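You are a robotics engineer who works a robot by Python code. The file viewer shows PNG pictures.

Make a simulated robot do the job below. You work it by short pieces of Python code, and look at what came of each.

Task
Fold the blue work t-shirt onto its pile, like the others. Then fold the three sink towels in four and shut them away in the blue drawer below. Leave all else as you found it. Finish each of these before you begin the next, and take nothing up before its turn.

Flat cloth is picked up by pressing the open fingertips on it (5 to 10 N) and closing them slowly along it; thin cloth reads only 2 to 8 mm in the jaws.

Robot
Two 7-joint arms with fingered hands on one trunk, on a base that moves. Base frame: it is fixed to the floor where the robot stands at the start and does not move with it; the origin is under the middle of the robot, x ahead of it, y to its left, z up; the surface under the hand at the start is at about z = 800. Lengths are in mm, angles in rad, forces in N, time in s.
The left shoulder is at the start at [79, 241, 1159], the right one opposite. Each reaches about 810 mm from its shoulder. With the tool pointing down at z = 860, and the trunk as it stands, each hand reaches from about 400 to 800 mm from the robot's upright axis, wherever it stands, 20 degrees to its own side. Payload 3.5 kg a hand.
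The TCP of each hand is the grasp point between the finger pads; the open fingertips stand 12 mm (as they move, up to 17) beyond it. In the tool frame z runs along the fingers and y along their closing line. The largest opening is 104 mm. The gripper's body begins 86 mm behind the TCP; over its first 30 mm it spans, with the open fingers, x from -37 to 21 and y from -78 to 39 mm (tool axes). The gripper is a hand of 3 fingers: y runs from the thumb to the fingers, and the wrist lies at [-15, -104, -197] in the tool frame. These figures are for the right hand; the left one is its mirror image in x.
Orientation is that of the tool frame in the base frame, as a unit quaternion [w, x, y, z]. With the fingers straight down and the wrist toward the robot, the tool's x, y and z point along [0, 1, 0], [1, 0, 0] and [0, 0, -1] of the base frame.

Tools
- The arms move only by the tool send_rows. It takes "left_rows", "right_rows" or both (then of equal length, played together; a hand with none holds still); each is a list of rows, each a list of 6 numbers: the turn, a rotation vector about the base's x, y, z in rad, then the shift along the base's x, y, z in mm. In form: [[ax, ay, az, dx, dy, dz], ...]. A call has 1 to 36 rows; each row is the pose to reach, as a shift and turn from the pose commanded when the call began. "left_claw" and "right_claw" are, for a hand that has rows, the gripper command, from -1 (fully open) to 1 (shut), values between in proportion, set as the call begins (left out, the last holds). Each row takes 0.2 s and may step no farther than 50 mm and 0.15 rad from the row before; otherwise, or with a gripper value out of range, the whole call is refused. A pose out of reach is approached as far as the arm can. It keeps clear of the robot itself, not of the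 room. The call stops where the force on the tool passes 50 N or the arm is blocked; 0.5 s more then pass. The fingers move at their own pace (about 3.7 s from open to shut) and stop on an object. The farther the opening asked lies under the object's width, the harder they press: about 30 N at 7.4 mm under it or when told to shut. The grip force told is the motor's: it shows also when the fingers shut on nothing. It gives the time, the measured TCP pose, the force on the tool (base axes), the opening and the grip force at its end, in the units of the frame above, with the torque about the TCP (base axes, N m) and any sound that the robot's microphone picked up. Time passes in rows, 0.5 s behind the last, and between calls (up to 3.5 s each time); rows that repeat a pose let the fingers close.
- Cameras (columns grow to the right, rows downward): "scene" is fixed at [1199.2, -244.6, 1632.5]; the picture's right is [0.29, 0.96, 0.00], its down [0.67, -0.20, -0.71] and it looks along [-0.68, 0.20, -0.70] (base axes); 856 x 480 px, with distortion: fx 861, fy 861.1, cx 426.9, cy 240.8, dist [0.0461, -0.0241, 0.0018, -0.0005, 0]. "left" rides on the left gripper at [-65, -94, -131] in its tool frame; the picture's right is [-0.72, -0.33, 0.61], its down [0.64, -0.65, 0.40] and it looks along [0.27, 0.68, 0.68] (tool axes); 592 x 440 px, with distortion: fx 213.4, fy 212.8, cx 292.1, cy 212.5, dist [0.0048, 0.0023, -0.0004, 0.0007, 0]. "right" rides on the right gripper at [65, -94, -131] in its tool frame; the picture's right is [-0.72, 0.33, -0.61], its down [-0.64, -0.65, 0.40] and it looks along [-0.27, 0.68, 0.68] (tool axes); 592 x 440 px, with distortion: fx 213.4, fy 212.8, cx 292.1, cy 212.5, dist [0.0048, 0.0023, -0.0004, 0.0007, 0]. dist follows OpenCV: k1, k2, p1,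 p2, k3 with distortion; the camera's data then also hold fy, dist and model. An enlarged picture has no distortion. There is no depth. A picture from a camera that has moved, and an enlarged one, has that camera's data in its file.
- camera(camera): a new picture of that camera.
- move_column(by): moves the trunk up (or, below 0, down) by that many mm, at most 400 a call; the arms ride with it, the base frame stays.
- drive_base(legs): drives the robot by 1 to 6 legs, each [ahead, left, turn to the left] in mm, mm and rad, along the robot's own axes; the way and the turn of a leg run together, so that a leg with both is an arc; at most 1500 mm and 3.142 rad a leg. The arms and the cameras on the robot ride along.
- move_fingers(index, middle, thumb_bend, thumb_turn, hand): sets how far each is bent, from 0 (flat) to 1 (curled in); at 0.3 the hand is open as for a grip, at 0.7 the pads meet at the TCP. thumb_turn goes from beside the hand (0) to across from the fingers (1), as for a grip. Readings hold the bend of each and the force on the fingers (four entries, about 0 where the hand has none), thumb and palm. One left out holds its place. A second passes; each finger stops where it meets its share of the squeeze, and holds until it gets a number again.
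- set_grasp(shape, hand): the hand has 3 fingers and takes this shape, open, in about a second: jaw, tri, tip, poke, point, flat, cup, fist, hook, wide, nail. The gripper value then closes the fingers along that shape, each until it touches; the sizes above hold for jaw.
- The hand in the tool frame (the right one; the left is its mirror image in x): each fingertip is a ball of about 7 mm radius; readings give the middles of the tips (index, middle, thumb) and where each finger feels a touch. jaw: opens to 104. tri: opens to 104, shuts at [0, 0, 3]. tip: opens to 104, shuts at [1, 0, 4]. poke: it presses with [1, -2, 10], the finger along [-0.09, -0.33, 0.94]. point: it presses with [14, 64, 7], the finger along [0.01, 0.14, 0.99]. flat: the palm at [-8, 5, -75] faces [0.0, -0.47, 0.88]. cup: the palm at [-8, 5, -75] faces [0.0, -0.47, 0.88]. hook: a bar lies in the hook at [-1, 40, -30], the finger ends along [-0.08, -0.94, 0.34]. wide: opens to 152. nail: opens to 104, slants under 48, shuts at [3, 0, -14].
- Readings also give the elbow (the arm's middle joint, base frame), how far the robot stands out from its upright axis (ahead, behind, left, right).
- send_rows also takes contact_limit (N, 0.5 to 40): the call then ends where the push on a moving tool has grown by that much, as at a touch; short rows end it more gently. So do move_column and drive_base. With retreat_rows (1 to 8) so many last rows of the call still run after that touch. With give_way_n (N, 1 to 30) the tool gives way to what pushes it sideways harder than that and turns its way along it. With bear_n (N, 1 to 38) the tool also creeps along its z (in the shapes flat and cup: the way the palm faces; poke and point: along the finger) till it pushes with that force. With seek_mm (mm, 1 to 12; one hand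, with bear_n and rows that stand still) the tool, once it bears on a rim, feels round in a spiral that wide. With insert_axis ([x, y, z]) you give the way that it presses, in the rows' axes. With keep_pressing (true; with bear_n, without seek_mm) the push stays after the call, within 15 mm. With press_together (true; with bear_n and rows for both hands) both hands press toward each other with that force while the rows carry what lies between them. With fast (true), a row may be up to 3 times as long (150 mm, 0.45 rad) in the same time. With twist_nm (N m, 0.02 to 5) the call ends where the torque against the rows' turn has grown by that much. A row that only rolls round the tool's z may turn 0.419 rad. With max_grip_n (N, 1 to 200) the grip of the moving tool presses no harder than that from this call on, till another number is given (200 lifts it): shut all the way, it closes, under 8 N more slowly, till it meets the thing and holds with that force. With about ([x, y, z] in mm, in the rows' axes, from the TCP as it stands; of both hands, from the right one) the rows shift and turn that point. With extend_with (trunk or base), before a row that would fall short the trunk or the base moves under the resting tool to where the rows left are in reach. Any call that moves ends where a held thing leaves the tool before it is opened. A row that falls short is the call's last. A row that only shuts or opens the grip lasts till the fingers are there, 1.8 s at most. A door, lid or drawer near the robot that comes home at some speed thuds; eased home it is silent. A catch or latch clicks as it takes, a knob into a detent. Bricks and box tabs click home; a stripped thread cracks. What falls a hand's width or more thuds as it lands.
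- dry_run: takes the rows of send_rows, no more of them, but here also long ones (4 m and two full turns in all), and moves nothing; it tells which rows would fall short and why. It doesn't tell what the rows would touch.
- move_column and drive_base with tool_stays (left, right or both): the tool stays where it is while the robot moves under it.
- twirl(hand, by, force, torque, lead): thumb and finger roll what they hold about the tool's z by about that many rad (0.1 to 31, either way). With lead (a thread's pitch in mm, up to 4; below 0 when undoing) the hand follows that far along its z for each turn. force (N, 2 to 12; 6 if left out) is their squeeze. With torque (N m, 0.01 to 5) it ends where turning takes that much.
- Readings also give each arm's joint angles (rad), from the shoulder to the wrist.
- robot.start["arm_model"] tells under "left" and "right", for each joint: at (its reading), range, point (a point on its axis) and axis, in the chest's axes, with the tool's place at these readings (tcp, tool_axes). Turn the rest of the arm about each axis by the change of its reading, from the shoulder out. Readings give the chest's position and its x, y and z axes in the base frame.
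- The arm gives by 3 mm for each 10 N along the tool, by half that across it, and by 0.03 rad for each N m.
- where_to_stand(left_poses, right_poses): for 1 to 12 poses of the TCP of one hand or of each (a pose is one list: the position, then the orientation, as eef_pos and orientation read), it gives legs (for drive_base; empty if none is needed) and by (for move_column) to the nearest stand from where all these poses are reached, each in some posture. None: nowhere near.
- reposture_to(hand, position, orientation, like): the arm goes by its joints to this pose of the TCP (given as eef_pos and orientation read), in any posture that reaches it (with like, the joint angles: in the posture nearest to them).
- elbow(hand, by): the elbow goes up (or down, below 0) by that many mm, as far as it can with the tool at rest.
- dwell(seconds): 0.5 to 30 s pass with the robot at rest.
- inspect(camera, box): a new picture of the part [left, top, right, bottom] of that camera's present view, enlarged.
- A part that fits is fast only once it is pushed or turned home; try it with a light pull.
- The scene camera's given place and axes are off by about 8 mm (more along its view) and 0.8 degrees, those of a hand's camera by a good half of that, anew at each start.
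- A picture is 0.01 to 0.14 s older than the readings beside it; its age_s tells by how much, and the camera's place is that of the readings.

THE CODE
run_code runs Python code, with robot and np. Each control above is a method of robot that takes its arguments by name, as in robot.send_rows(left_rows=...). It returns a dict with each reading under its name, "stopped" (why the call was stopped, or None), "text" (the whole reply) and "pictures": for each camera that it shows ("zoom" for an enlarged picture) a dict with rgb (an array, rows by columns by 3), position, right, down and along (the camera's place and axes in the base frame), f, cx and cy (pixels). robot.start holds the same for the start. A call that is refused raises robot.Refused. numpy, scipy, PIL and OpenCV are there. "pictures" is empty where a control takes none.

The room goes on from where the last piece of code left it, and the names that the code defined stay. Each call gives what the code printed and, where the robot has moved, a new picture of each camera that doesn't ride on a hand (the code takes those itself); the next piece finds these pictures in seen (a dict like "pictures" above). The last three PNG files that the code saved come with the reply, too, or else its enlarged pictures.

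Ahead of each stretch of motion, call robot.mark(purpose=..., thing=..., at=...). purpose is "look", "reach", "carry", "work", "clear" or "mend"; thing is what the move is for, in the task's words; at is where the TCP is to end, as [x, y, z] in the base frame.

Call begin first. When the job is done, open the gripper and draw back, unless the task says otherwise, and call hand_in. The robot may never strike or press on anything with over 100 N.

Request:
begin()

```text
The code runs in /workdir/runs/start0.
clock: 0.0
left_eef_pos: [489.4, 180.5, 1016.4]
left_orientation: [0.001, 0.708, 0.706, -0.001]
left_contact_force: [0.0, 0.0, 0.0]
left_moment: [0.0, 0.0, 0.0]
left_grip_width: 103.7
left_grasp_force: 0.1
left_shape: jaw
left_bend: [0.3, 0.3, 0.3, 0.97]
left_finger forces: [0.0, 0.0, 0.0, 0.0, 0.0, 0.0]
left_fingertips: [[-5.5, 57.7, 3.3], [10.5, 58.4, 4.3], [-0.1, -58.3, 2.6]]
left_joint angles: [1.508, 0.831, -1.101, 2.204, 0.99, -1.703, 1.196]
left_elbow: [299.0, 446.0, 1122.0]
right_eef_pos: [413.9, -229.2, 913.7]
right_orientation: [-0.001, 0.707, 0.707, -0.001]
right_contact_force: [0.0, 0.0, 0.0]
right_moment: [0.0, 0.0, 0.0]
right_grip_width: 103.7
right_grasp_force: 0.0
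right_shape: jaw
right_bend: [0.3, 0.3, 0.3, 0.97]
right_finger forces: [0.0, 0.0, 0.0, 0.0, 0.0, 0.0]
right_fingertips: [[6.9, 58.8, 2.9], [-10.7, 58.7, 3.6], [0.0, -58.0, 2.3]]
right_joint angles: [0.394, 0.367, -0.148, 2.51, 0.297, -2.011, 0.422]
right_elbow: [171.0, -345.0, 890.0]
trunk travel left (down, up): [-257.0, 498.0]
robot x, y, heading: [0.2, -1.3, 0.005]
stands out: [560.0, 240.0, 520.0, 410.0]
chest position: [59.3, -0.0, 1162.5]
chest axes: [[0.9863, 0.0, -0.1648], [0.0, 1.0, 0.0], [0.1648, 0.0, 0.9863]]
at 0 s; pictures: scene
```

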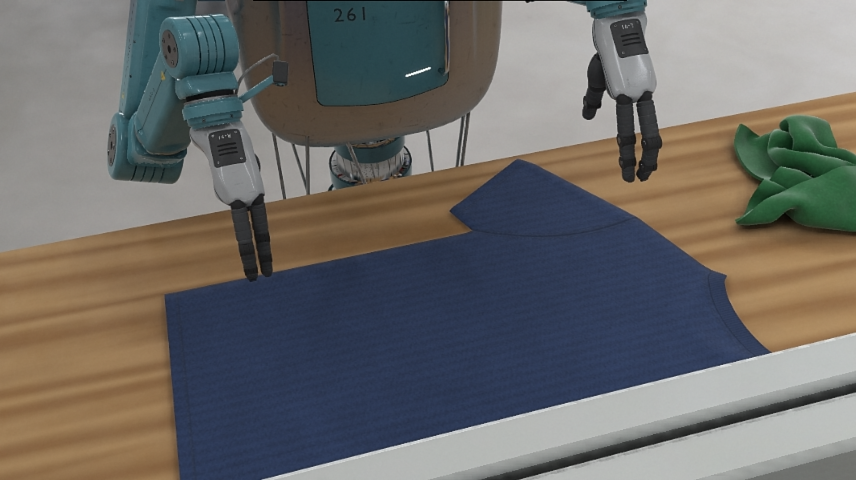

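```python
from PIL import Image
import json
def save(p,name):
    Image.fromarray(np.asarray(p['rgb']).astype('uint8')).save(name)
print(robot.start.keys())
for c in ['left','right']:
    r=robot.camera(camera=c)
    p=r['pictures'][c]
    print({k:v for k,v in p.items() if k!='rgb'})
    Image.fromarray(p['rgb']).resize((1184,880),Image.LANCZOS).save(c+'.png')
print(robot.start['arm_model'])
print([m for m in dir(robot) if not m.startswith('_')])
```

```text
dict_keys(['stopped', 'text', 'clock', 'left_eef_pos', 'left_orientation', 'left_contact_force', 'left_moment', 'left_grip_width', 'left_grasp_force', 'left_shape', 'left_bend', 'left_finger forces', 'left_fingertips', 'left_joint angles', 'left_elbow', 'right_eef_pos', 'right_orientation', 'right_contact_force', 'right_moment', 'right_grip_width', 'right_grasp_force', 'right_shape', 'right_bend', 'right_finger forces', 'right_fingertips', 'right_joint angles', 'right_elbow', 'trunk travel left (down, up)', 'robot x, y, heading', 'stands out', 'chest position', 'chest axes', 'pictures', 'arm_model'])
{'position': array([ 395.7,  115.9, 1147.7]), 'right': array([-0.3261, -0.7199, -0.6127]), 'down': array([-0.6515,  0.6408, -0.4062]), 'along': array([ 0.685 ,  0.2667, -0.678 ]), 'f': 213.4, 'cx': 292.1, 'cy': 212.5, 'fy': 212.8, 'dist': array([ 0.0048,  0.0023, -0.0004,  0.0007,  0.    ]), 'model': 'radial', 'age_s': 0.02}
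{'position': array([ 320. , -163.5, 1045.8]), 'right': array([ 0.3271, -0.7186,  0.6137]), 'down': array([-0.6526, -0.6414, -0.4032]), 'along': array([ 0.6834, -0.2687, -0.6788]), 'f': 213.4, 'cx': 292.1, 'cy': 212.5, 'fy': 212.8, 'dist': array([ 0.0048,  0.0023, -0.0004,  0.0007,  0.    ]), 'model': 'radial', 'age_s': 0.046}
{'left': {'at': [1.50831, 0.83025, -1.10148, 2.20487, 0.9903, -1.70327, 1.19555], 'range': [[-1.15192, 2.96706], [-0.40143, 2.56563], [-2.56563, 2.56563], [0.03491, 2.51327], [-2.86234, 2.86234], [-2.00713, 2.00713], [-3.00197, 3.00197]], 'point': [[20.0, 173.5, 0.0], [20.0, 240.5, 0.0], [80.9, 307.3, -3.8], [242.8, 445.8, -0.9], [283.7, 370.5, 36.7], [312.7, 196.0, 104.0], [352.6, 195.9, 66.2]], 'axis': [[0.0, -1.0, 0.0], [0.0625, 0.0, 0.998], [-0.6734, -0.738, 0.0422], [0.2774, -0.3051, -0.911], [-0.1531, 0.9221, -0.3555], [-0.6409, -0.3665, -0.6745], [-0.7253, 0.0017, 0.6884]], 'slides': [False, False, False, False, False, False, False], 'tcp': [448.2, 180.5, -73.3], 'tool_axes': [[0.0013, 1.0, -0.0011], [0.9863, -0.0011, 0.165], [0.165, -0.0013, -0.9863]]}, 'right': {'at': [0.39392, 0.36669, -0.14853, 2.51013, 0.29688, -2.00992, 0.42167], 'range': [[-1.15192, 2.96706], [-0.40143, 2.56563], [-2.56563, 2.56563], [0.03491, 2.51327], [-2.86234, 2.86234], [-2.00713, 2.00713], [-3.00197, 3.00197]], 'point': [[20.0, -173.5, 0.0], [20.0, -240.5, 0.0], [52.4, -273.0, -78.0], [154.9, -344.7, -250.5], [206.0, -314.5, -178.1], [255.6, -244.3, -9.4], [295.4, -244.3, -47.3]], 'axis': [[0.0, -1.0, 0.0], [-0.9234, 0.0, -0.3839], [0.3583, -0.3585, -0.862], [0.0005, -0.9233, 0.3842], [0.262, 0.3709, 0.891], [0.2828, -0.9122, 0.2966], [0.7238, 0.0001, -0.69]], 'slides': [False, False, False, False, False, False, False], 'tcp': [390.7, -229.2, -187.0], 'tool_axes':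 [[-0.0005, 1.0, -0.0004], [0.9867, 0.0006, 0.1628], [0.1628, -0.0003, -0.9867]]}}
['Refused', 'start']
at 0 s; pictures: left.png, right.png
```

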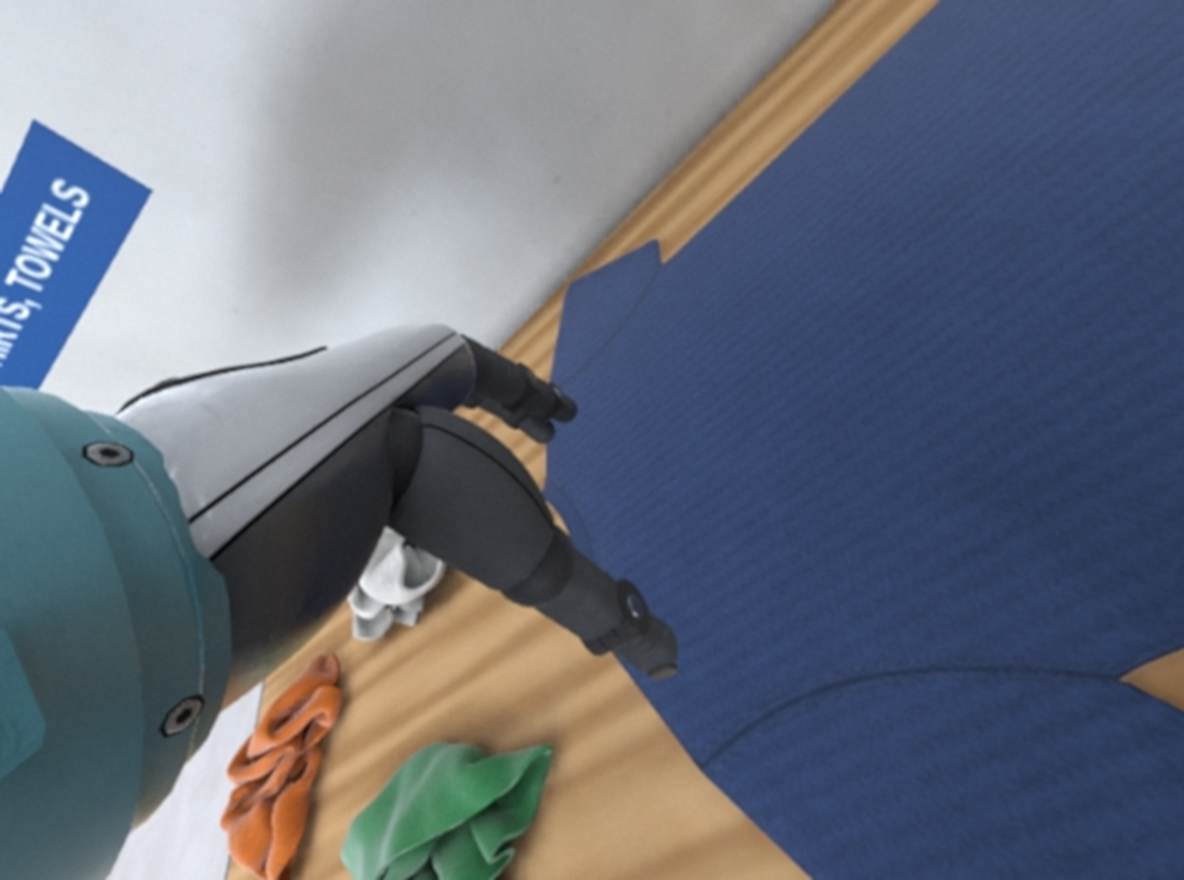

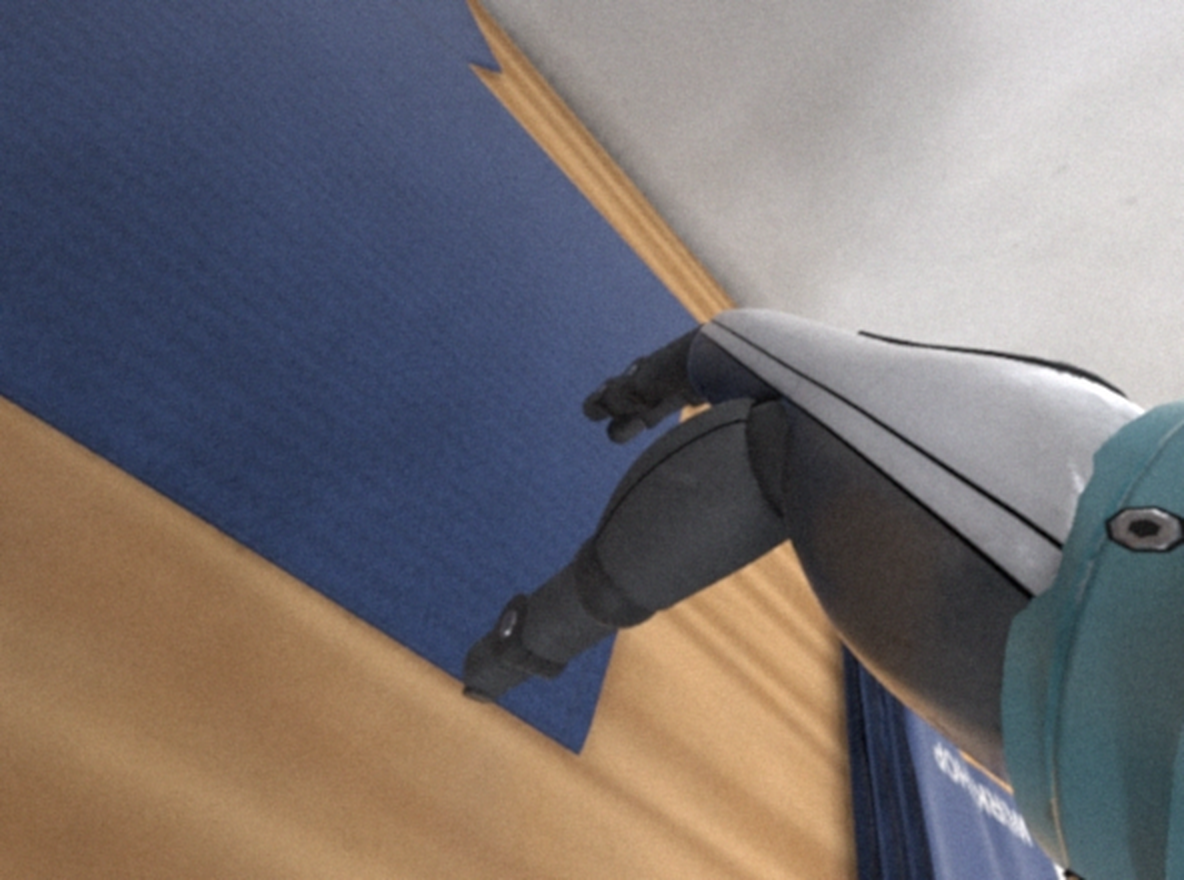

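```python
import cv2
from PIL import ImageDraw
from scipy.spatial.transform import Rotation as Rot
def proj(p,P):
    P=np.asarray(P,float)
    d=P-np.asarray(p['position'])
    x=d@np.asarray(p['right']); y=d@np.asarray(p['down']); z=d@np.asarray(p['along'])
    zz=np.where(z>1e-3,z,1e-3)
    a=x/zz;b=y/zz
    k=p.get('dist')
    if k is not None:
        k1,k2,p1,p2,k3=k
        r2=a*a+b*b
        s=1+k1*r2+k2*r2**2+k3*r2**3
        a2=a*s+2*p1*a*b+p2*(r2+2*a*a); b2=b*s+p1*(r2+2*b*b)+2*p2*a*b
        bad=r2>(4 if p['f']<300 else 0.6)
        a=np.where(bad,99,a2);b=np.where(bad,99,b2)
    u=p['f']*a+p['cx']; v=p.get('fy',p['f'])*b+p['cy']
    u=np.where(z>1e-3,u,-1e4)
    return np.stack([u,v],-1)
def ray(p,uv):
    K=np.array([[p['f'],0,p['cx']],[0,p.get('fy',p['f']),p['cy']],[0,0,1]],float)
    k=p.get('dist')
    if k is None: k=np.zeros(5)
    n=cv2.undistortPoints(np.array([[uv]],float),K,np.asarray(k,float))[0,0]
    d=n[0]*np.asarray(p['right'])+n[1]*np.asarray(p['down'])+np.asarray(p['along'])
    return d/np.linalg.norm(d)
def hit(p,uv,z=800):
    d=ray(p,uv);o=np.asarray(p['position'])
    return o+d*(z-o[2])/d[2]
def ortho(p,xr=(200,1150),yr=(-900,900),z=800,s=0.7,grid=100):
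    # picture: up = +x, left = +y
    W=int((yr[1]-yr[0])*s);H=int((xr[1]-xr[0])*s)
    ys=yr[1]-(np.arange(W)+.5)/s; xs=xr[1]-(np.arange(H)+.5)/s
    X,Y=np.meshgrid(xs,ys,indexing='ij')
    uv=proj(p,np.stack([X,Y,np.full_like(X,z)],-1)).astype('float32')
    im=cv2.remap(np.asarray(p['rgb']),uv[...,0],uv[...,1],cv2.INTER_CUBIC)
    im=Image.fromarray(im)
    if grid:
        d=ImageDraw.Draw(im,'RGBA')
        for x in range(int(np.ceil(xr[0]/grid))*grid,xr[1]+1,grid):
            r=(xr[1]-x)*s; d.line([(0,r),(W,r)],fill=(255,255,0,70)); d.text((2,r),str(x),fill=(255,0,0,255))
        for y in range(int(np.ceil(yr[0]/grid))*grid,yr[1]+1,grid):
            c=(yr[1]-y)*s; d.line([(c,0),(c,H)],fill=(255,255,0,70)); d.text((c+2,2),str(y),fill=(255,0,0,255))
    return im
def cam(c): return robot.camera(camera=c)['pictures'][c]
S0=cam('scene');L0=cam('left');R0=cam('right')
ortho(S0).save('a.png');ortho(L0).save('b.png');ortho(R0).save('c.png')
```

```text
at 0 s; pictures: a.png, b.png, c.png
```

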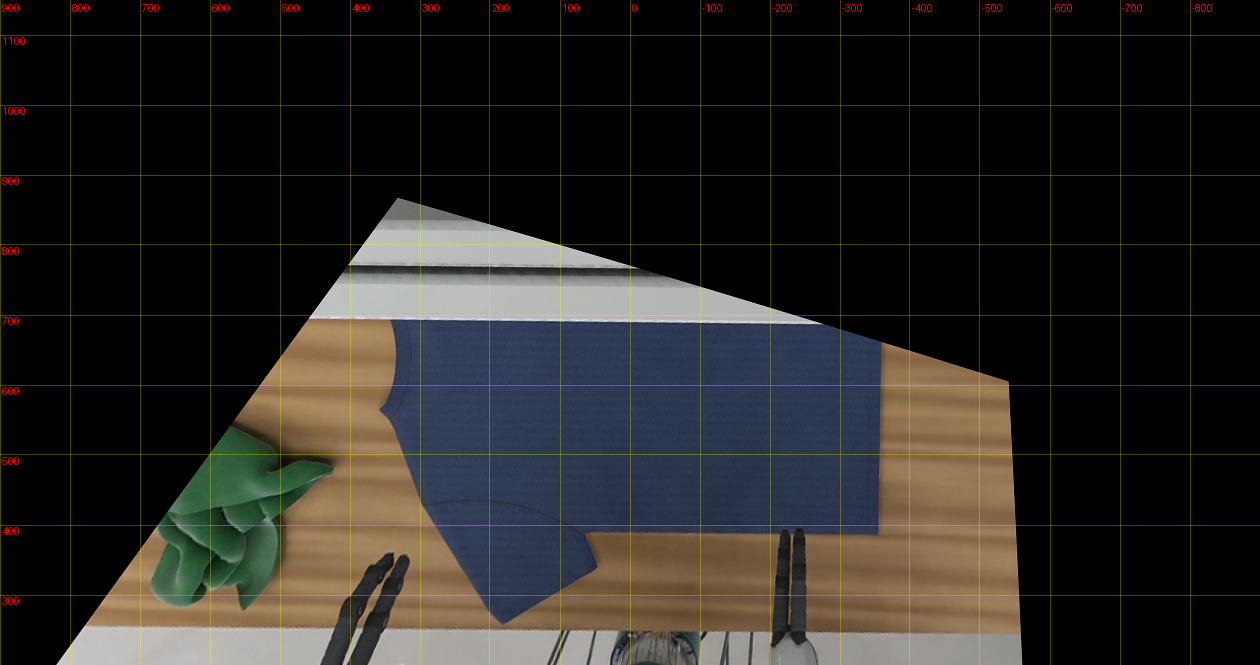

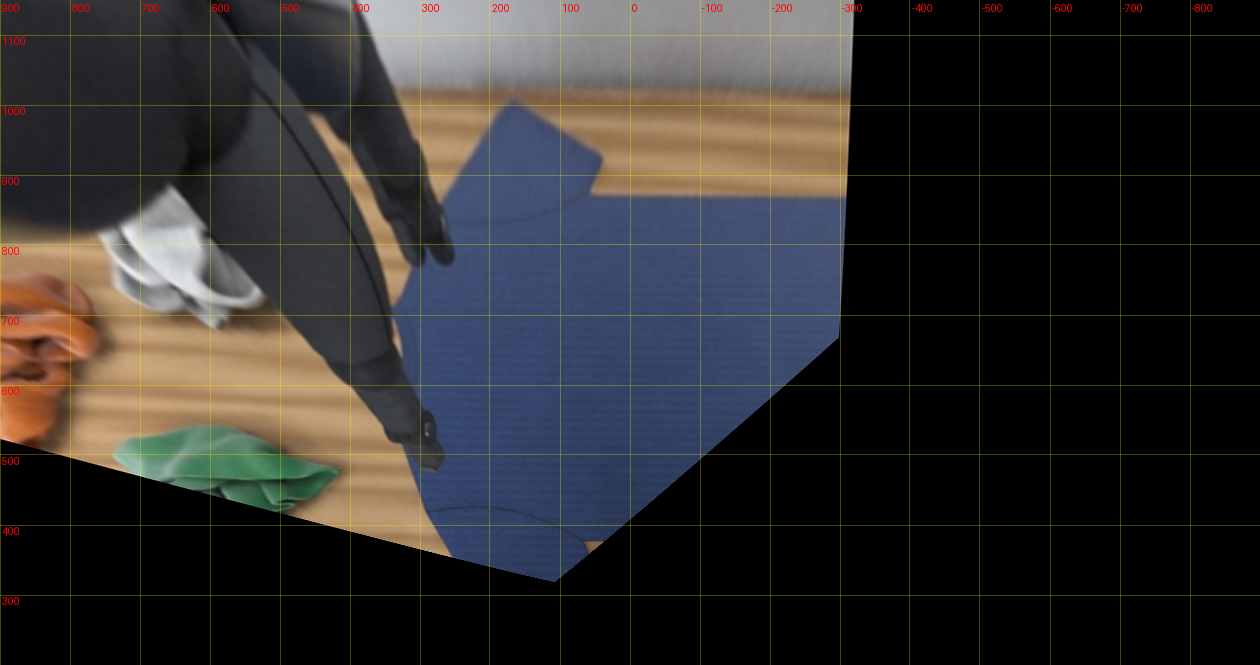

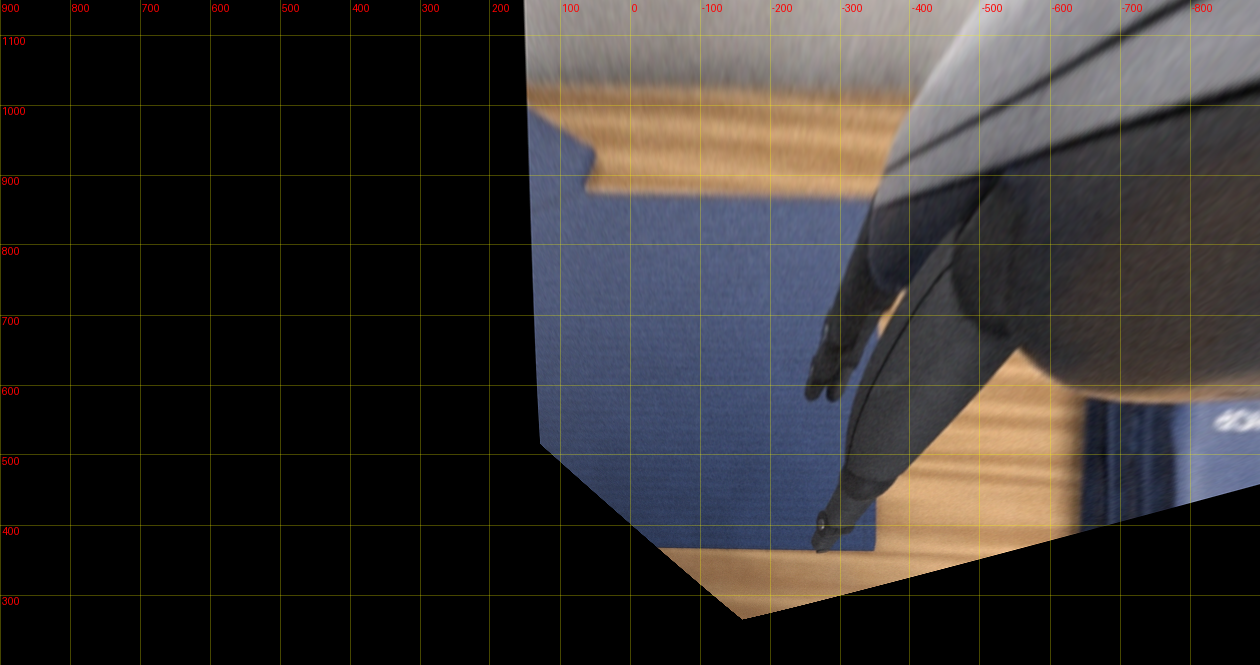

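```python
r=robot.inspect(camera='right',box=[390,290,592,440]); save(r['pictures']['zoom'],'a.png')
r=robot.inspect(camera='left',box=[0,30,200,220]); save(r['pictures']['zoom'],'b.png')
r=robot.inspect(camera='scene',box=[200,0,600,240]); save(r['pictures']['zoom'],'c.png')
print(r['text'])
```

```text
2.00 times; it has an f, cx and cy of its own
at 0 s; pictures: a.png, b.png, c.png
```

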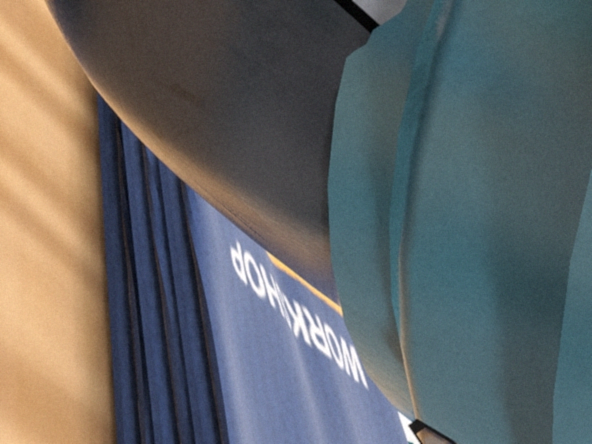

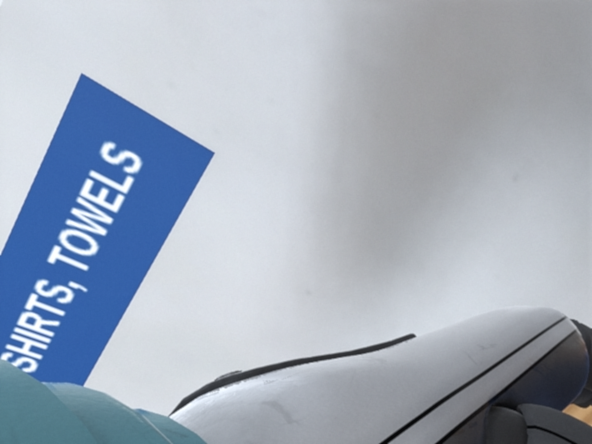

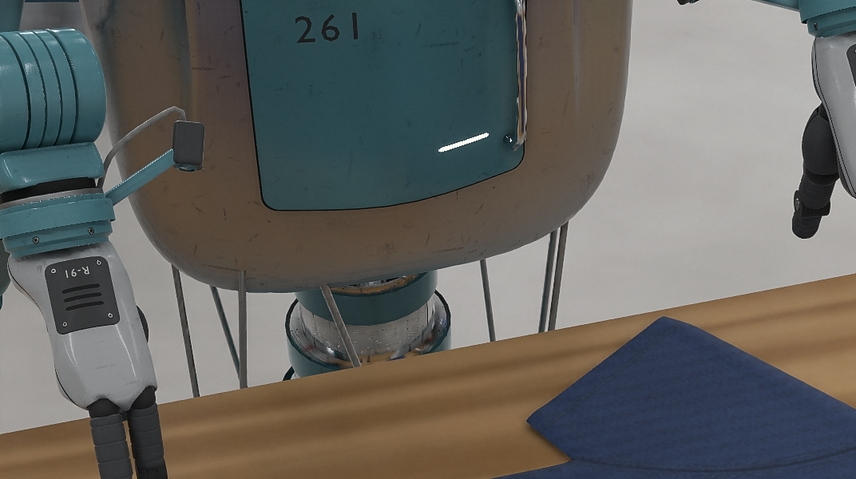

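```python
from scipy.spatial.transform import Slerp
from scipy.interpolate import PchipInterpolator
ST=dict(robot.start)
RD=np.array([[0,1,0],[1,0,0],[0,0,-1]],float).T
def Rz(a): return Rot.from_euler('z',a,degrees=True).as_matrix()
def Ry(a): return Rot.from_euler('y',a,degrees=True).as_matrix()
def Rx(a): return Rot.from_euler('x',a,degrees=True).as_matrix()
def ori(yaw=0,pitch=0,roll=0):
    # yaw about base z; pitch>0 tips the fingers forward (along tool y); roll>0 tips the fingers to the hand's left
    return Rz(yaw)@Ry(-pitch)@Rx(roll)@RD
def q2R(q): return Rot.from_quat([q[1],q[2],q[3],q[0]]).as_matrix()
def R2q(R):
    q=Rot.from_matrix(R).as_quat(); return [float(q[3]),float(q[0]),float(q[1]),float(q[2])]
def upd(r):
    for k,v in r.items():
        if k not in('pictures','text'): ST[k]=v
    return r
def pose(h): return np.array(ST[h+'_eef_pos'],float),q2R(ST[h+'_orientation'])
def brief(r=None):
    if r is not None and r.get('stopped'): print('STOPPED:',r['stopped'])
    for h in('left','right'):
        p,R=pose(h)
        print(h,p,'z',R[:,2].round(2),'y',R[:,1].round(2),'F',ST[h+'_contact_force'],'w',ST[h+'_grip_width'],'g',ST[h+'_grasp_force'],'q',ST[h+'_joint angles'])
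    print('t',ST['clock'],'base',ST['robot x, y, heading'],'chest',ST['chest position'],ST['chest axes'][0],ST['trunk travel left (down, up)'])
def mkrows(h,wps,n,ease=True,start=None):
    p0,R0=start if start is not None else pose(h)
    P=[p0]+[np.array(w[0],float) for w in wps]
    Rs=[R0]
    for w in wps: Rs.append(Rs[-1] if w[1] is None else w[1])
    L=[0]
    for i in range(1,len(P)):
        a=Rot.from_matrix(Rs[i]@Rs[i-1].T).magnitude()
        L.append(L[-1]+max(np.linalg.norm(P[i]-P[i-1]),a*330,1e-3))
    L=np.array(L);tot=L[-1]
    if n is None: return tot
    f=PchipInterpolator(L,np.array(P)); sl=Slerp(L,Rot.from_matrix(np.array(Rs)))
    t=np.arange(1,n+1)/n
    if ease and n>3:
        w=np.minimum(1,np.minimum(np.arange(1,n+1)/2.0,np.arange(n,0,-1)/2.5)); t=np.cumsum(w)/w.sum()
    s=np.clip(t*tot,0,tot)
    rows=[]
    for si in s:
        rv=Rot.from_matrix(sl(si).as_matrix()@R0.T).as_rotvec()
        rows.append([float(x) for x in list(rv)+list(f(si)-p0)])
    return rows
def okrows(rows,mm=49.5,rad=0.149):
    a=np.vstack([np.zeros(6),rows])
    dp=np.linalg.norm(np.diff(a[:,3:],axis=0),axis=1).max()
    r=Rot.from_rotvec(a[:,:3]); da=(r[1:]*r[:-1].inv()).magnitude().max()
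    return dp<=mm and da<=rad
def plan(left=None,right=None,step=40,n=None,ease=True):
    W={h:w for h,w in(('left',left),('right',right)) if w is not None}
    if n is None: n=max(1,int(np.ceil(max(mkrows(h,w,None) for h,w in W.items())/step))+(1 if ease else 0))
    while True:
        out={h+'_rows':mkrows(h,w,n,ease) for h,w in W.items()}
        if all(okrows(v) for v in out.values()): return out
        n+=1
def go(left=None,right=None,step=40,n=None,ease=True,quiet=False,**kw):
    rows=plan(left,right,step,n,ease)
    r=upd(robot.send_rows(**rows,**kw))
    if not quiet or r.get('stopped'): brief(r)
    return r
def dry(left=None,right=None,step=40,n=None):
    r=robot.dry_run(**plan(left,right,step,n)); print(r['text'][:900]); return r
r=dry(right=[([470,-400,1100],ori(-75))])
print(r.keys())
for x in (850,900,950):
    r=robot.where_to_stand(left_poses=[[x,250,805]+R2q(ori(0))],right_poses=[[x,-300,805]+R2q(ori(0))]); print(x,r['text'][:400])
```

```text
every row is in reach
right fingertips at the last pose, as now bent (base frame): [[491.0, -454.0, 1097.0], [475.0, -460.0, 1096.0], [455.0, -343.0, 1098.0]]
dict_keys(['stopped', 'text', 'every row is in reach', 'right fingertips at the last pose, as now bent (base frame)', 'pictures'])
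850 legs: [[150.0, 0.0, 0.0]]
by: 0.0
900 legs: None
by: None
950 legs: None
by: None
at 0 s; pictures: scene
```

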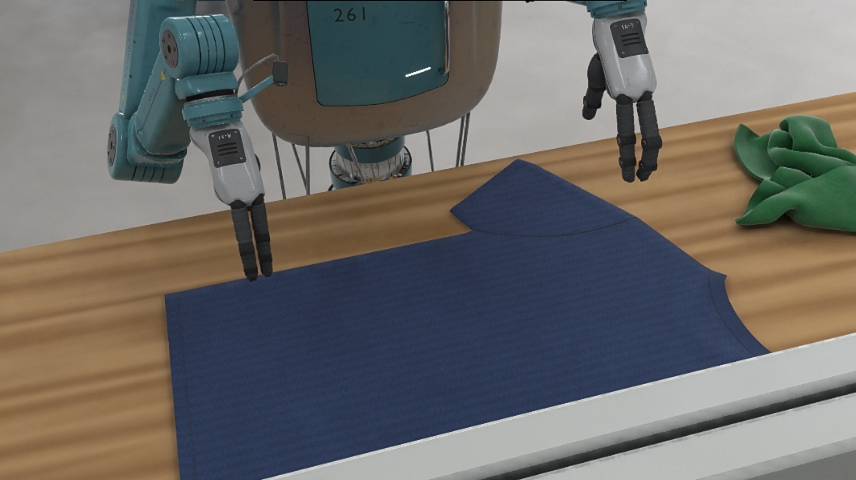

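```python
robot.mark(purpose='look',thing='pile of folded work t-shirts',at=[470,-420,1100])
r=go(right=[([470,-420,1100],ori(-80))])
R1=cam('right')
Image.fromarray(R1['rgb']).resize((1184,880),Image.LANCZOS).save('a.png')
ortho(R1,xr=(150,1100),yr=(-1400,0),z=800,s=0.8).save('b.png')
```

```text
left [ 489.2  180.5 1016.5] z [-0. -0. -1.] y [ 1. -0.  0.] F [-0.3, 1.0, 0.3] w 103.7 g 0.1 q [1.517, 0.833, -1.114, 2.204, 0.993, -1.696, 1.199]
right [ 469.6 -419.8 1100. ] z [-0.  0. -1.] y [ 0.18 -0.98 -0.  ] F [0.9, 0.7, -1.2] w 103.7 g 0.0 q [2.393, 1.063, -1.941, 1.866, 1.344, -2.011, 1.99]
t 3.1 base [0.2, -1.3, 0.005] chest [59.0, -0.0, 1163.0] [0.9864, 0.0, -0.1643] [-257.0, 498.0]
at 3 s; pictures: scene, a.png, b.png
```

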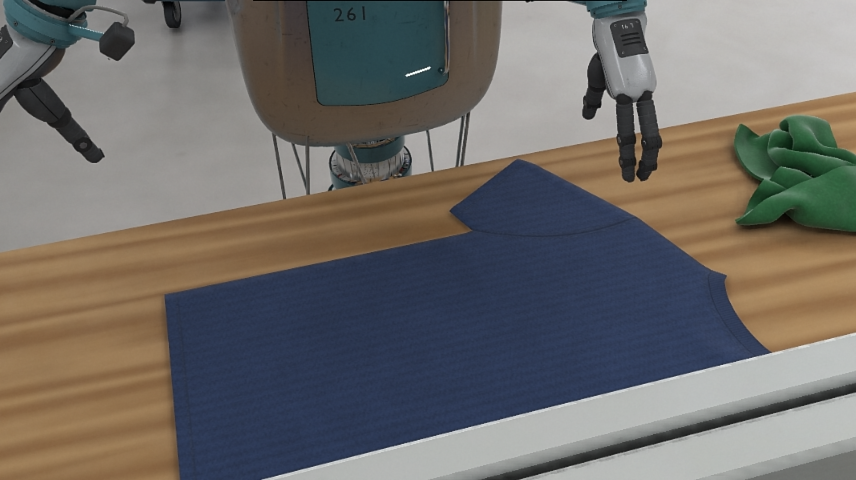

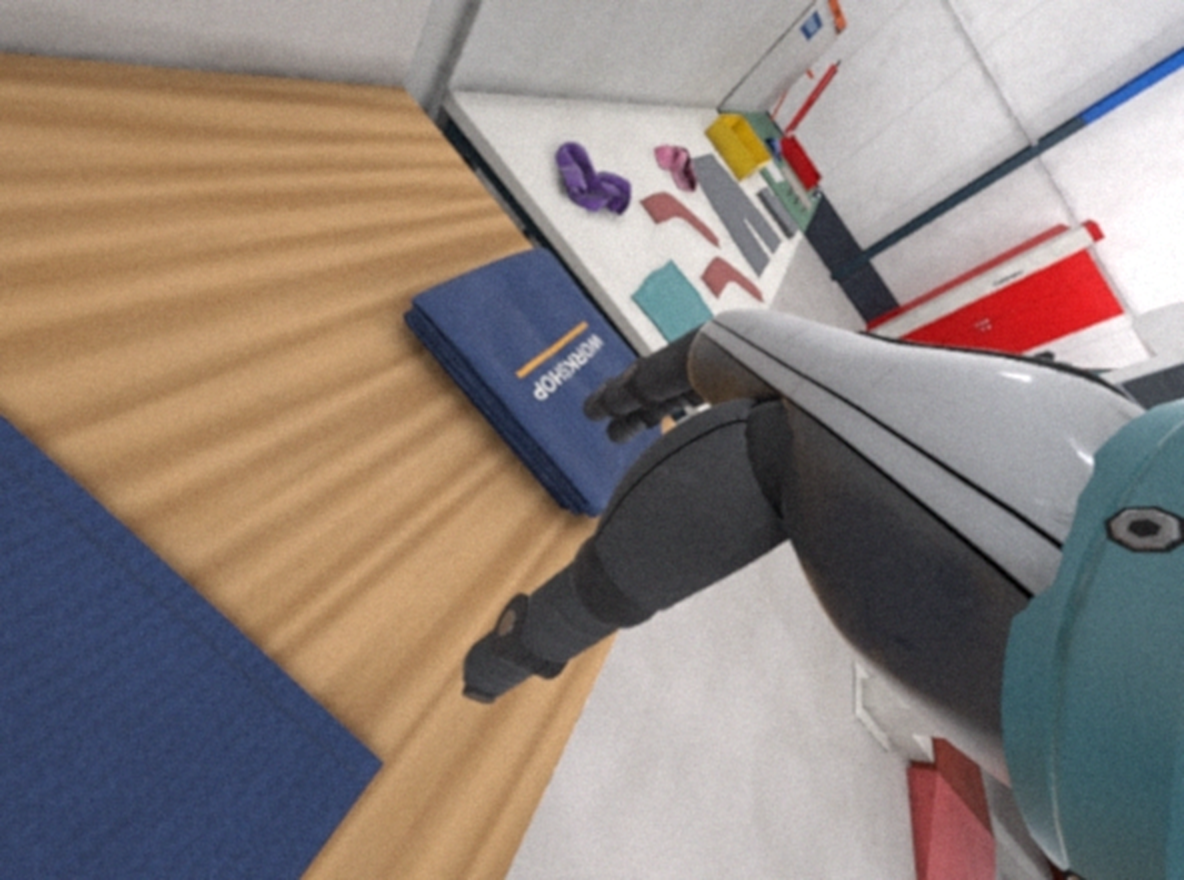

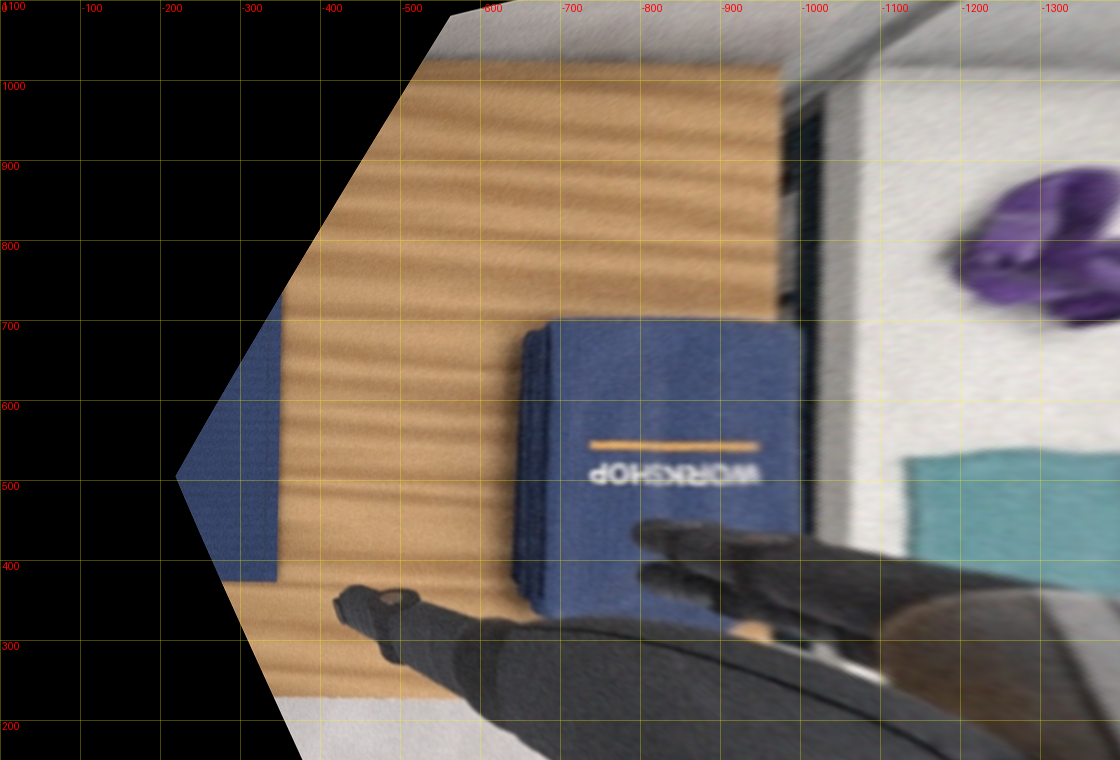

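```python
r=robot.inspect(camera='right',box=[190,110,350,270]); Z1=r['pictures']['zoom']; print(Z1['rgb'].shape,Z1['f'])
im=Image.fromarray(Z1['rgb']); im.resize((im.width*2,im.height*2),Image.LANCZOS).save('a.png')
def tri(obs):
    A=np.zeros((3,3));b=np.zeros(3)
    for p,uv in obs:
        d=ray(p,uv);M=np.eye(3)-np.outer(d,d);A+=M;b+=M@np.asarray(p['position'])
    X=np.linalg.solve(A,b)
    return X,[np.round(proj(p,X)-np.array(uv),1) for p,uv in obs]
print(tri([(R0,(470,380)),(R1,(270,197))]))
ims=[ortho(p,xr=(250,750),yr=(-1000,-550),z=850,s=1.3) for p in (R0,R1)]
Image.fromarray(np.hstack([np.array(i) for i in ims])).save('b.png')
```

```text
(444, 592, 3) 591.2
(array([ 500.35306512, -701.32640327,  850.15218322]), [array([-2.6, -3.3]), array([2. , 0.4])])
at 3 s; pictures: a.png, b.png
```

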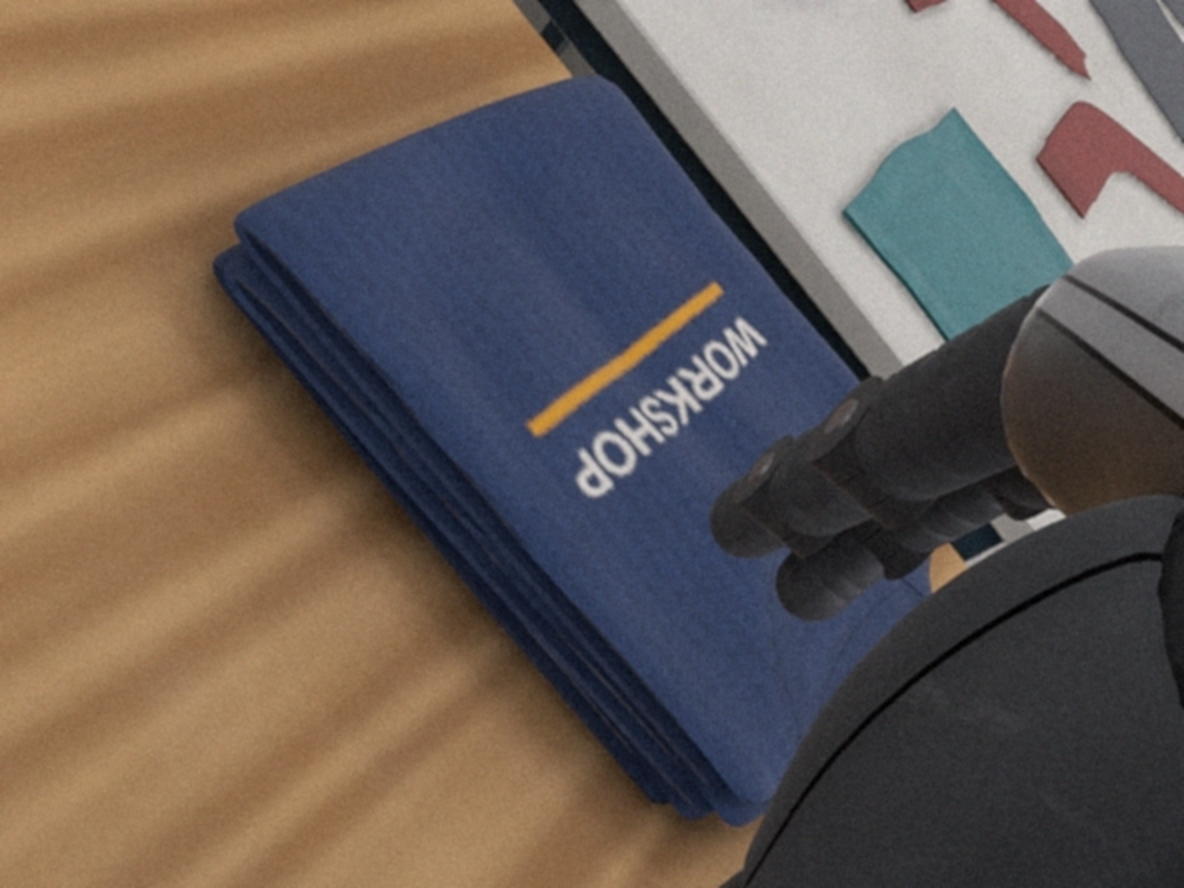

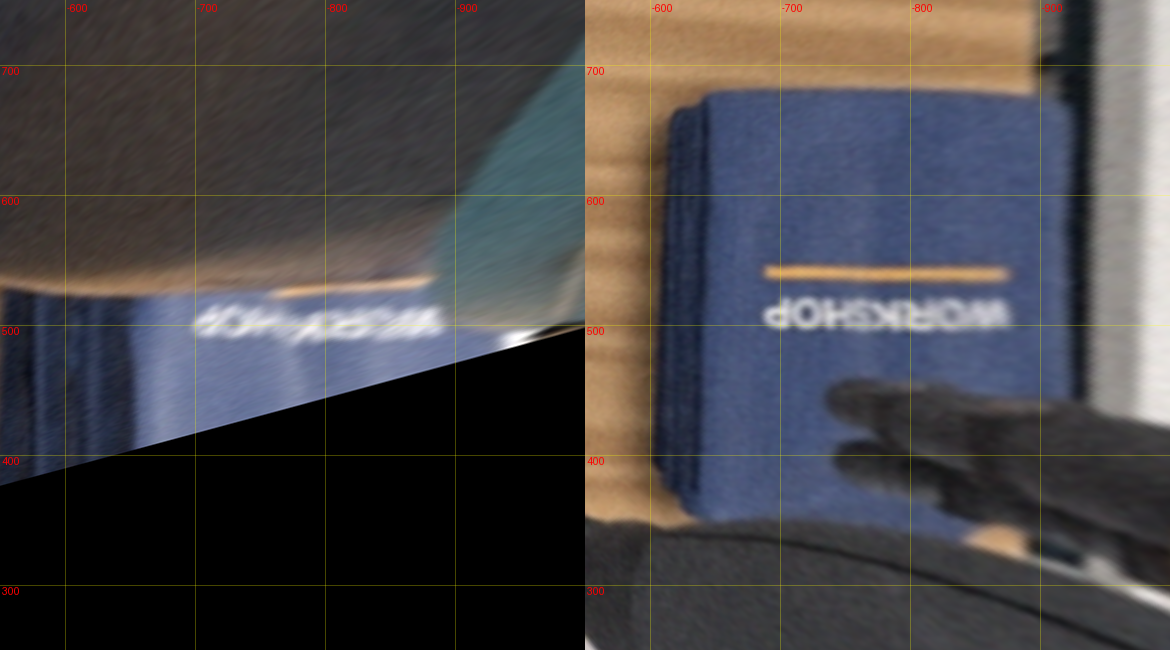

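```python
AM=robot.start['arm_model']
def fk_chest(h,q):
    m=AM[h];T=np.eye(4);pts=[]
    for i in range(7):
        p=np.array(m['point'][i]);a=np.array(m['axis'][i]);a=a/np.linalg.norm(a)
        pts.append(T[:3,:3]@p+T[:3,3])
        R=Rot.from_rotvec(a*(q[i]-m['at'][i])).as_matrix()
        Ti=np.eye(4);Ti[:3,:3]=R;Ti[:3,3]=p-R@p
        T=T@Ti
    return T[:3,:3]@np.array(m['tcp'])+T[:3,3],T[:3,:3]@np.array(m['tool_axes']).T,np.array(pts)
def chest(): return np.array(ST['chest position']),np.array(ST['chest axes']).T
def fk(h,q,ch=None):
    c,C=ch or chest();p,R,pts=fk_chest(h,q);return C@p+c,C@R,pts@C.T+c
print(fk('right',ST['right_joint angles']))
from scipy.optimize import least_squares
def ik(h,p,R,ch=None,q0=None,tries=3):
    rg=np.array(AM[h]['range']);best=None
    seeds=[q0 if q0 is not None else ST[h+'_joint angles'],[1.5,.83,-1.1,2.0,1.,-1.6,1.2],[.6,.4,-.3,1.8,.3,-1.5,.4],[2.2,1.1,-1.8,1.5,1.3,-1.5,1.5]]
    for s in seeds[:tries+1]:
        s=np.clip(s,rg[:,0]+1e-3,rg[:,1]-1e-3)
        def res(q):
            a,B,_=fk(h,q,ch);return np.r_[a-p,300*Rot.from_matrix(B@R.T).as_rotvec(),0.05*(q-s)]
        o=least_squares(res,s,bounds=(rg[:,0],rg[:,1]),max_nfev=40)
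        e=np.linalg.norm(o.fun[:6])
        if best is None or e<best[0]: best=(e,o.x)
        if e<1: break
    return best
def tips(h):
    p,R=pose(h);return p+np.array(ST[h+'_fingertips'])@R.T
S1=cam('scene')
print(tips('left'),proj(S1,tips('left')),tips('right'),proj(S1,tips('right')))
def zoom(c,box): return robot.inspect(camera=c,box=[int(b) for b in box])['pictures']['zoom']
def overlay(p,pts,scale=1,col=(255,0,0)):
    im=Image.fromarray(p['rgb'])
    if scale!=1: im=im.resize((int(im.width*scale),int(im.height*scale)),Image.LANCZOS)
    d=ImageDraw.Draw(im)
    for u,v in (proj(p,np.array(pts))+.5)*scale:
        d.line([(u-5,v),(u+5,v)],fill=col);d.line([(u,v-5),(u,v+5)],fill=col)
    return im
Za=zoom('scene',[540,90,720,200]);overlay(Za,tips('left')).save('a.png')
Zb=zoom('scene',[0,90,180,200]);overlay(Zb,tips('right')).save('b.png')
```

```text
(array([ 469.42230867, -419.60787379, 1099.93354196]), array([[ 0.98418537,  0.17705347, -0.00528743],
       [ 0.17701591, -0.98423981,  0.00120474],
       [-0.00500376, -0.00212168, -1.00001543]]), array([[  78.728     , -173.5       , 1159.714     ],
       [  78.728     , -240.5       , 1159.714     ],
       [ 113.54183464, -319.60736327, 1186.54667208],
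       [ 219.73947212, -491.06143588, 1255.311662  ],
       [ 301.42811305, -450.03431382, 1275.5256588 ],
       [ 437.09328228, -319.79856672, 1297.45996802],
       [ 442.74620524, -352.29766635, 1253.50245876]]))
[[ 546.88419729  174.82748459 1013.21580271]
 [ 547.62945198  190.82254752 1012.17054802]
 [ 430.89993998  180.55756736 1013.90006002]] [[618.01443332 167.65013027]
 [631.20667629 166.13676175]
 [580.36741051 107.58361285]] [[ 486.803462   -476.44018833 1096.93569567]
 [ 469.46179518 -479.46114775 1096.30292697]
 [ 459.30735843 -362.71524228 1097.8362149 ]] [[-29.81111172 187.30455295]
 [-31.71856025 176.89779832]
 [ 96.63286575 147.32941903]]
at 3 s; pictures: a.png, b.png
```

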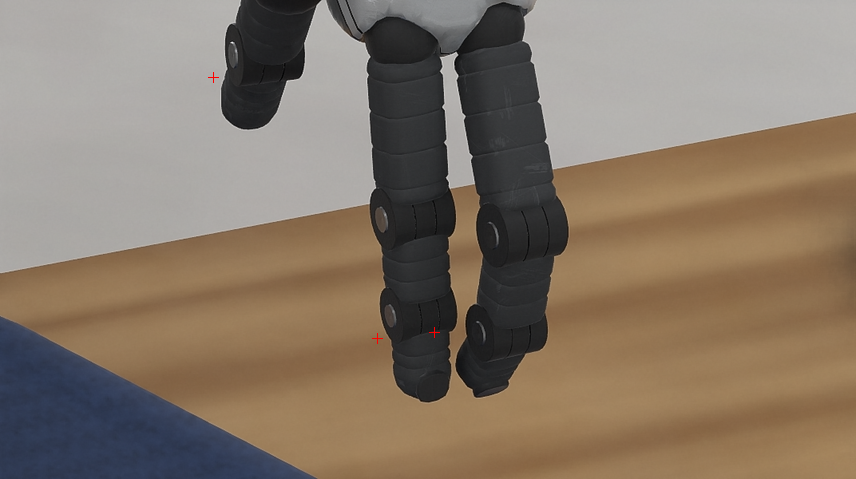

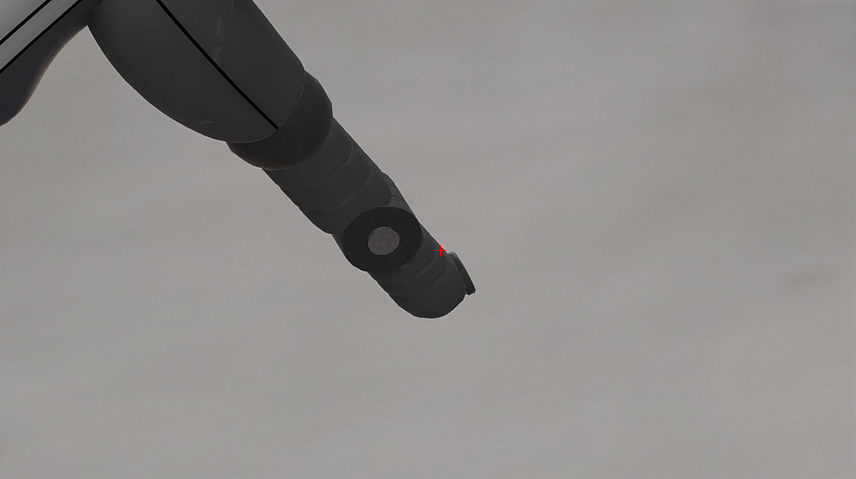

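```python
def crops(items,half=16,k=8):
    out=[]
    for p,(u,v) in items:
        M=np.array([[k,0,-k*(u-half)],[0,k,-k*(v-half)]],float)
        im=cv2.warpAffine(p['rgb'],M,(2*half*k,2*half*k),flags=cv2.INTER_CUBIC)
        im=Image.fromarray(im);d=ImageDraw.Draw(im);c=half*k
        d.line([(c-6,c),(c+6,c)],fill=(255,0,0));d.line([(c,c-6),(c,c+6)],fill=(255,0,0));d.text((2,2),f'{u},{v}',fill=(255,255,0))
        out.append(np.array(im))
    while len(out)%5: out.append(np.zeros_like(out[0]))
    return Image.fromarray(np.vstack([np.hstack(out[i:i+5]) for i in range(0,len(out),5)]))
items=[(S0,(165,295)),(R0,(290,377)),(R1,(191,382)),(S0,(471,231)),(L0,(559,339)),(S0,(638,217)),(L0,(351,384)),(L0,(331,132)),(R0,(250,35)),(L0,(328,119)),(R0,(234,32)),(S0,(251,274)),(S0,(266,270)),(S0,(518,158)),(S0,(449,210))]
crops(items).save('a.png')
ZR=zoom('right',[210,170,350,370]);overlay(ZR,tips('right')).save('b.png')
ZL=zoom('left',[230,170,370,370]);overlay(ZL,tips('left')).save('c.png')
```

```text
at 3 s; pictures: a.png, b.png, c.png
```

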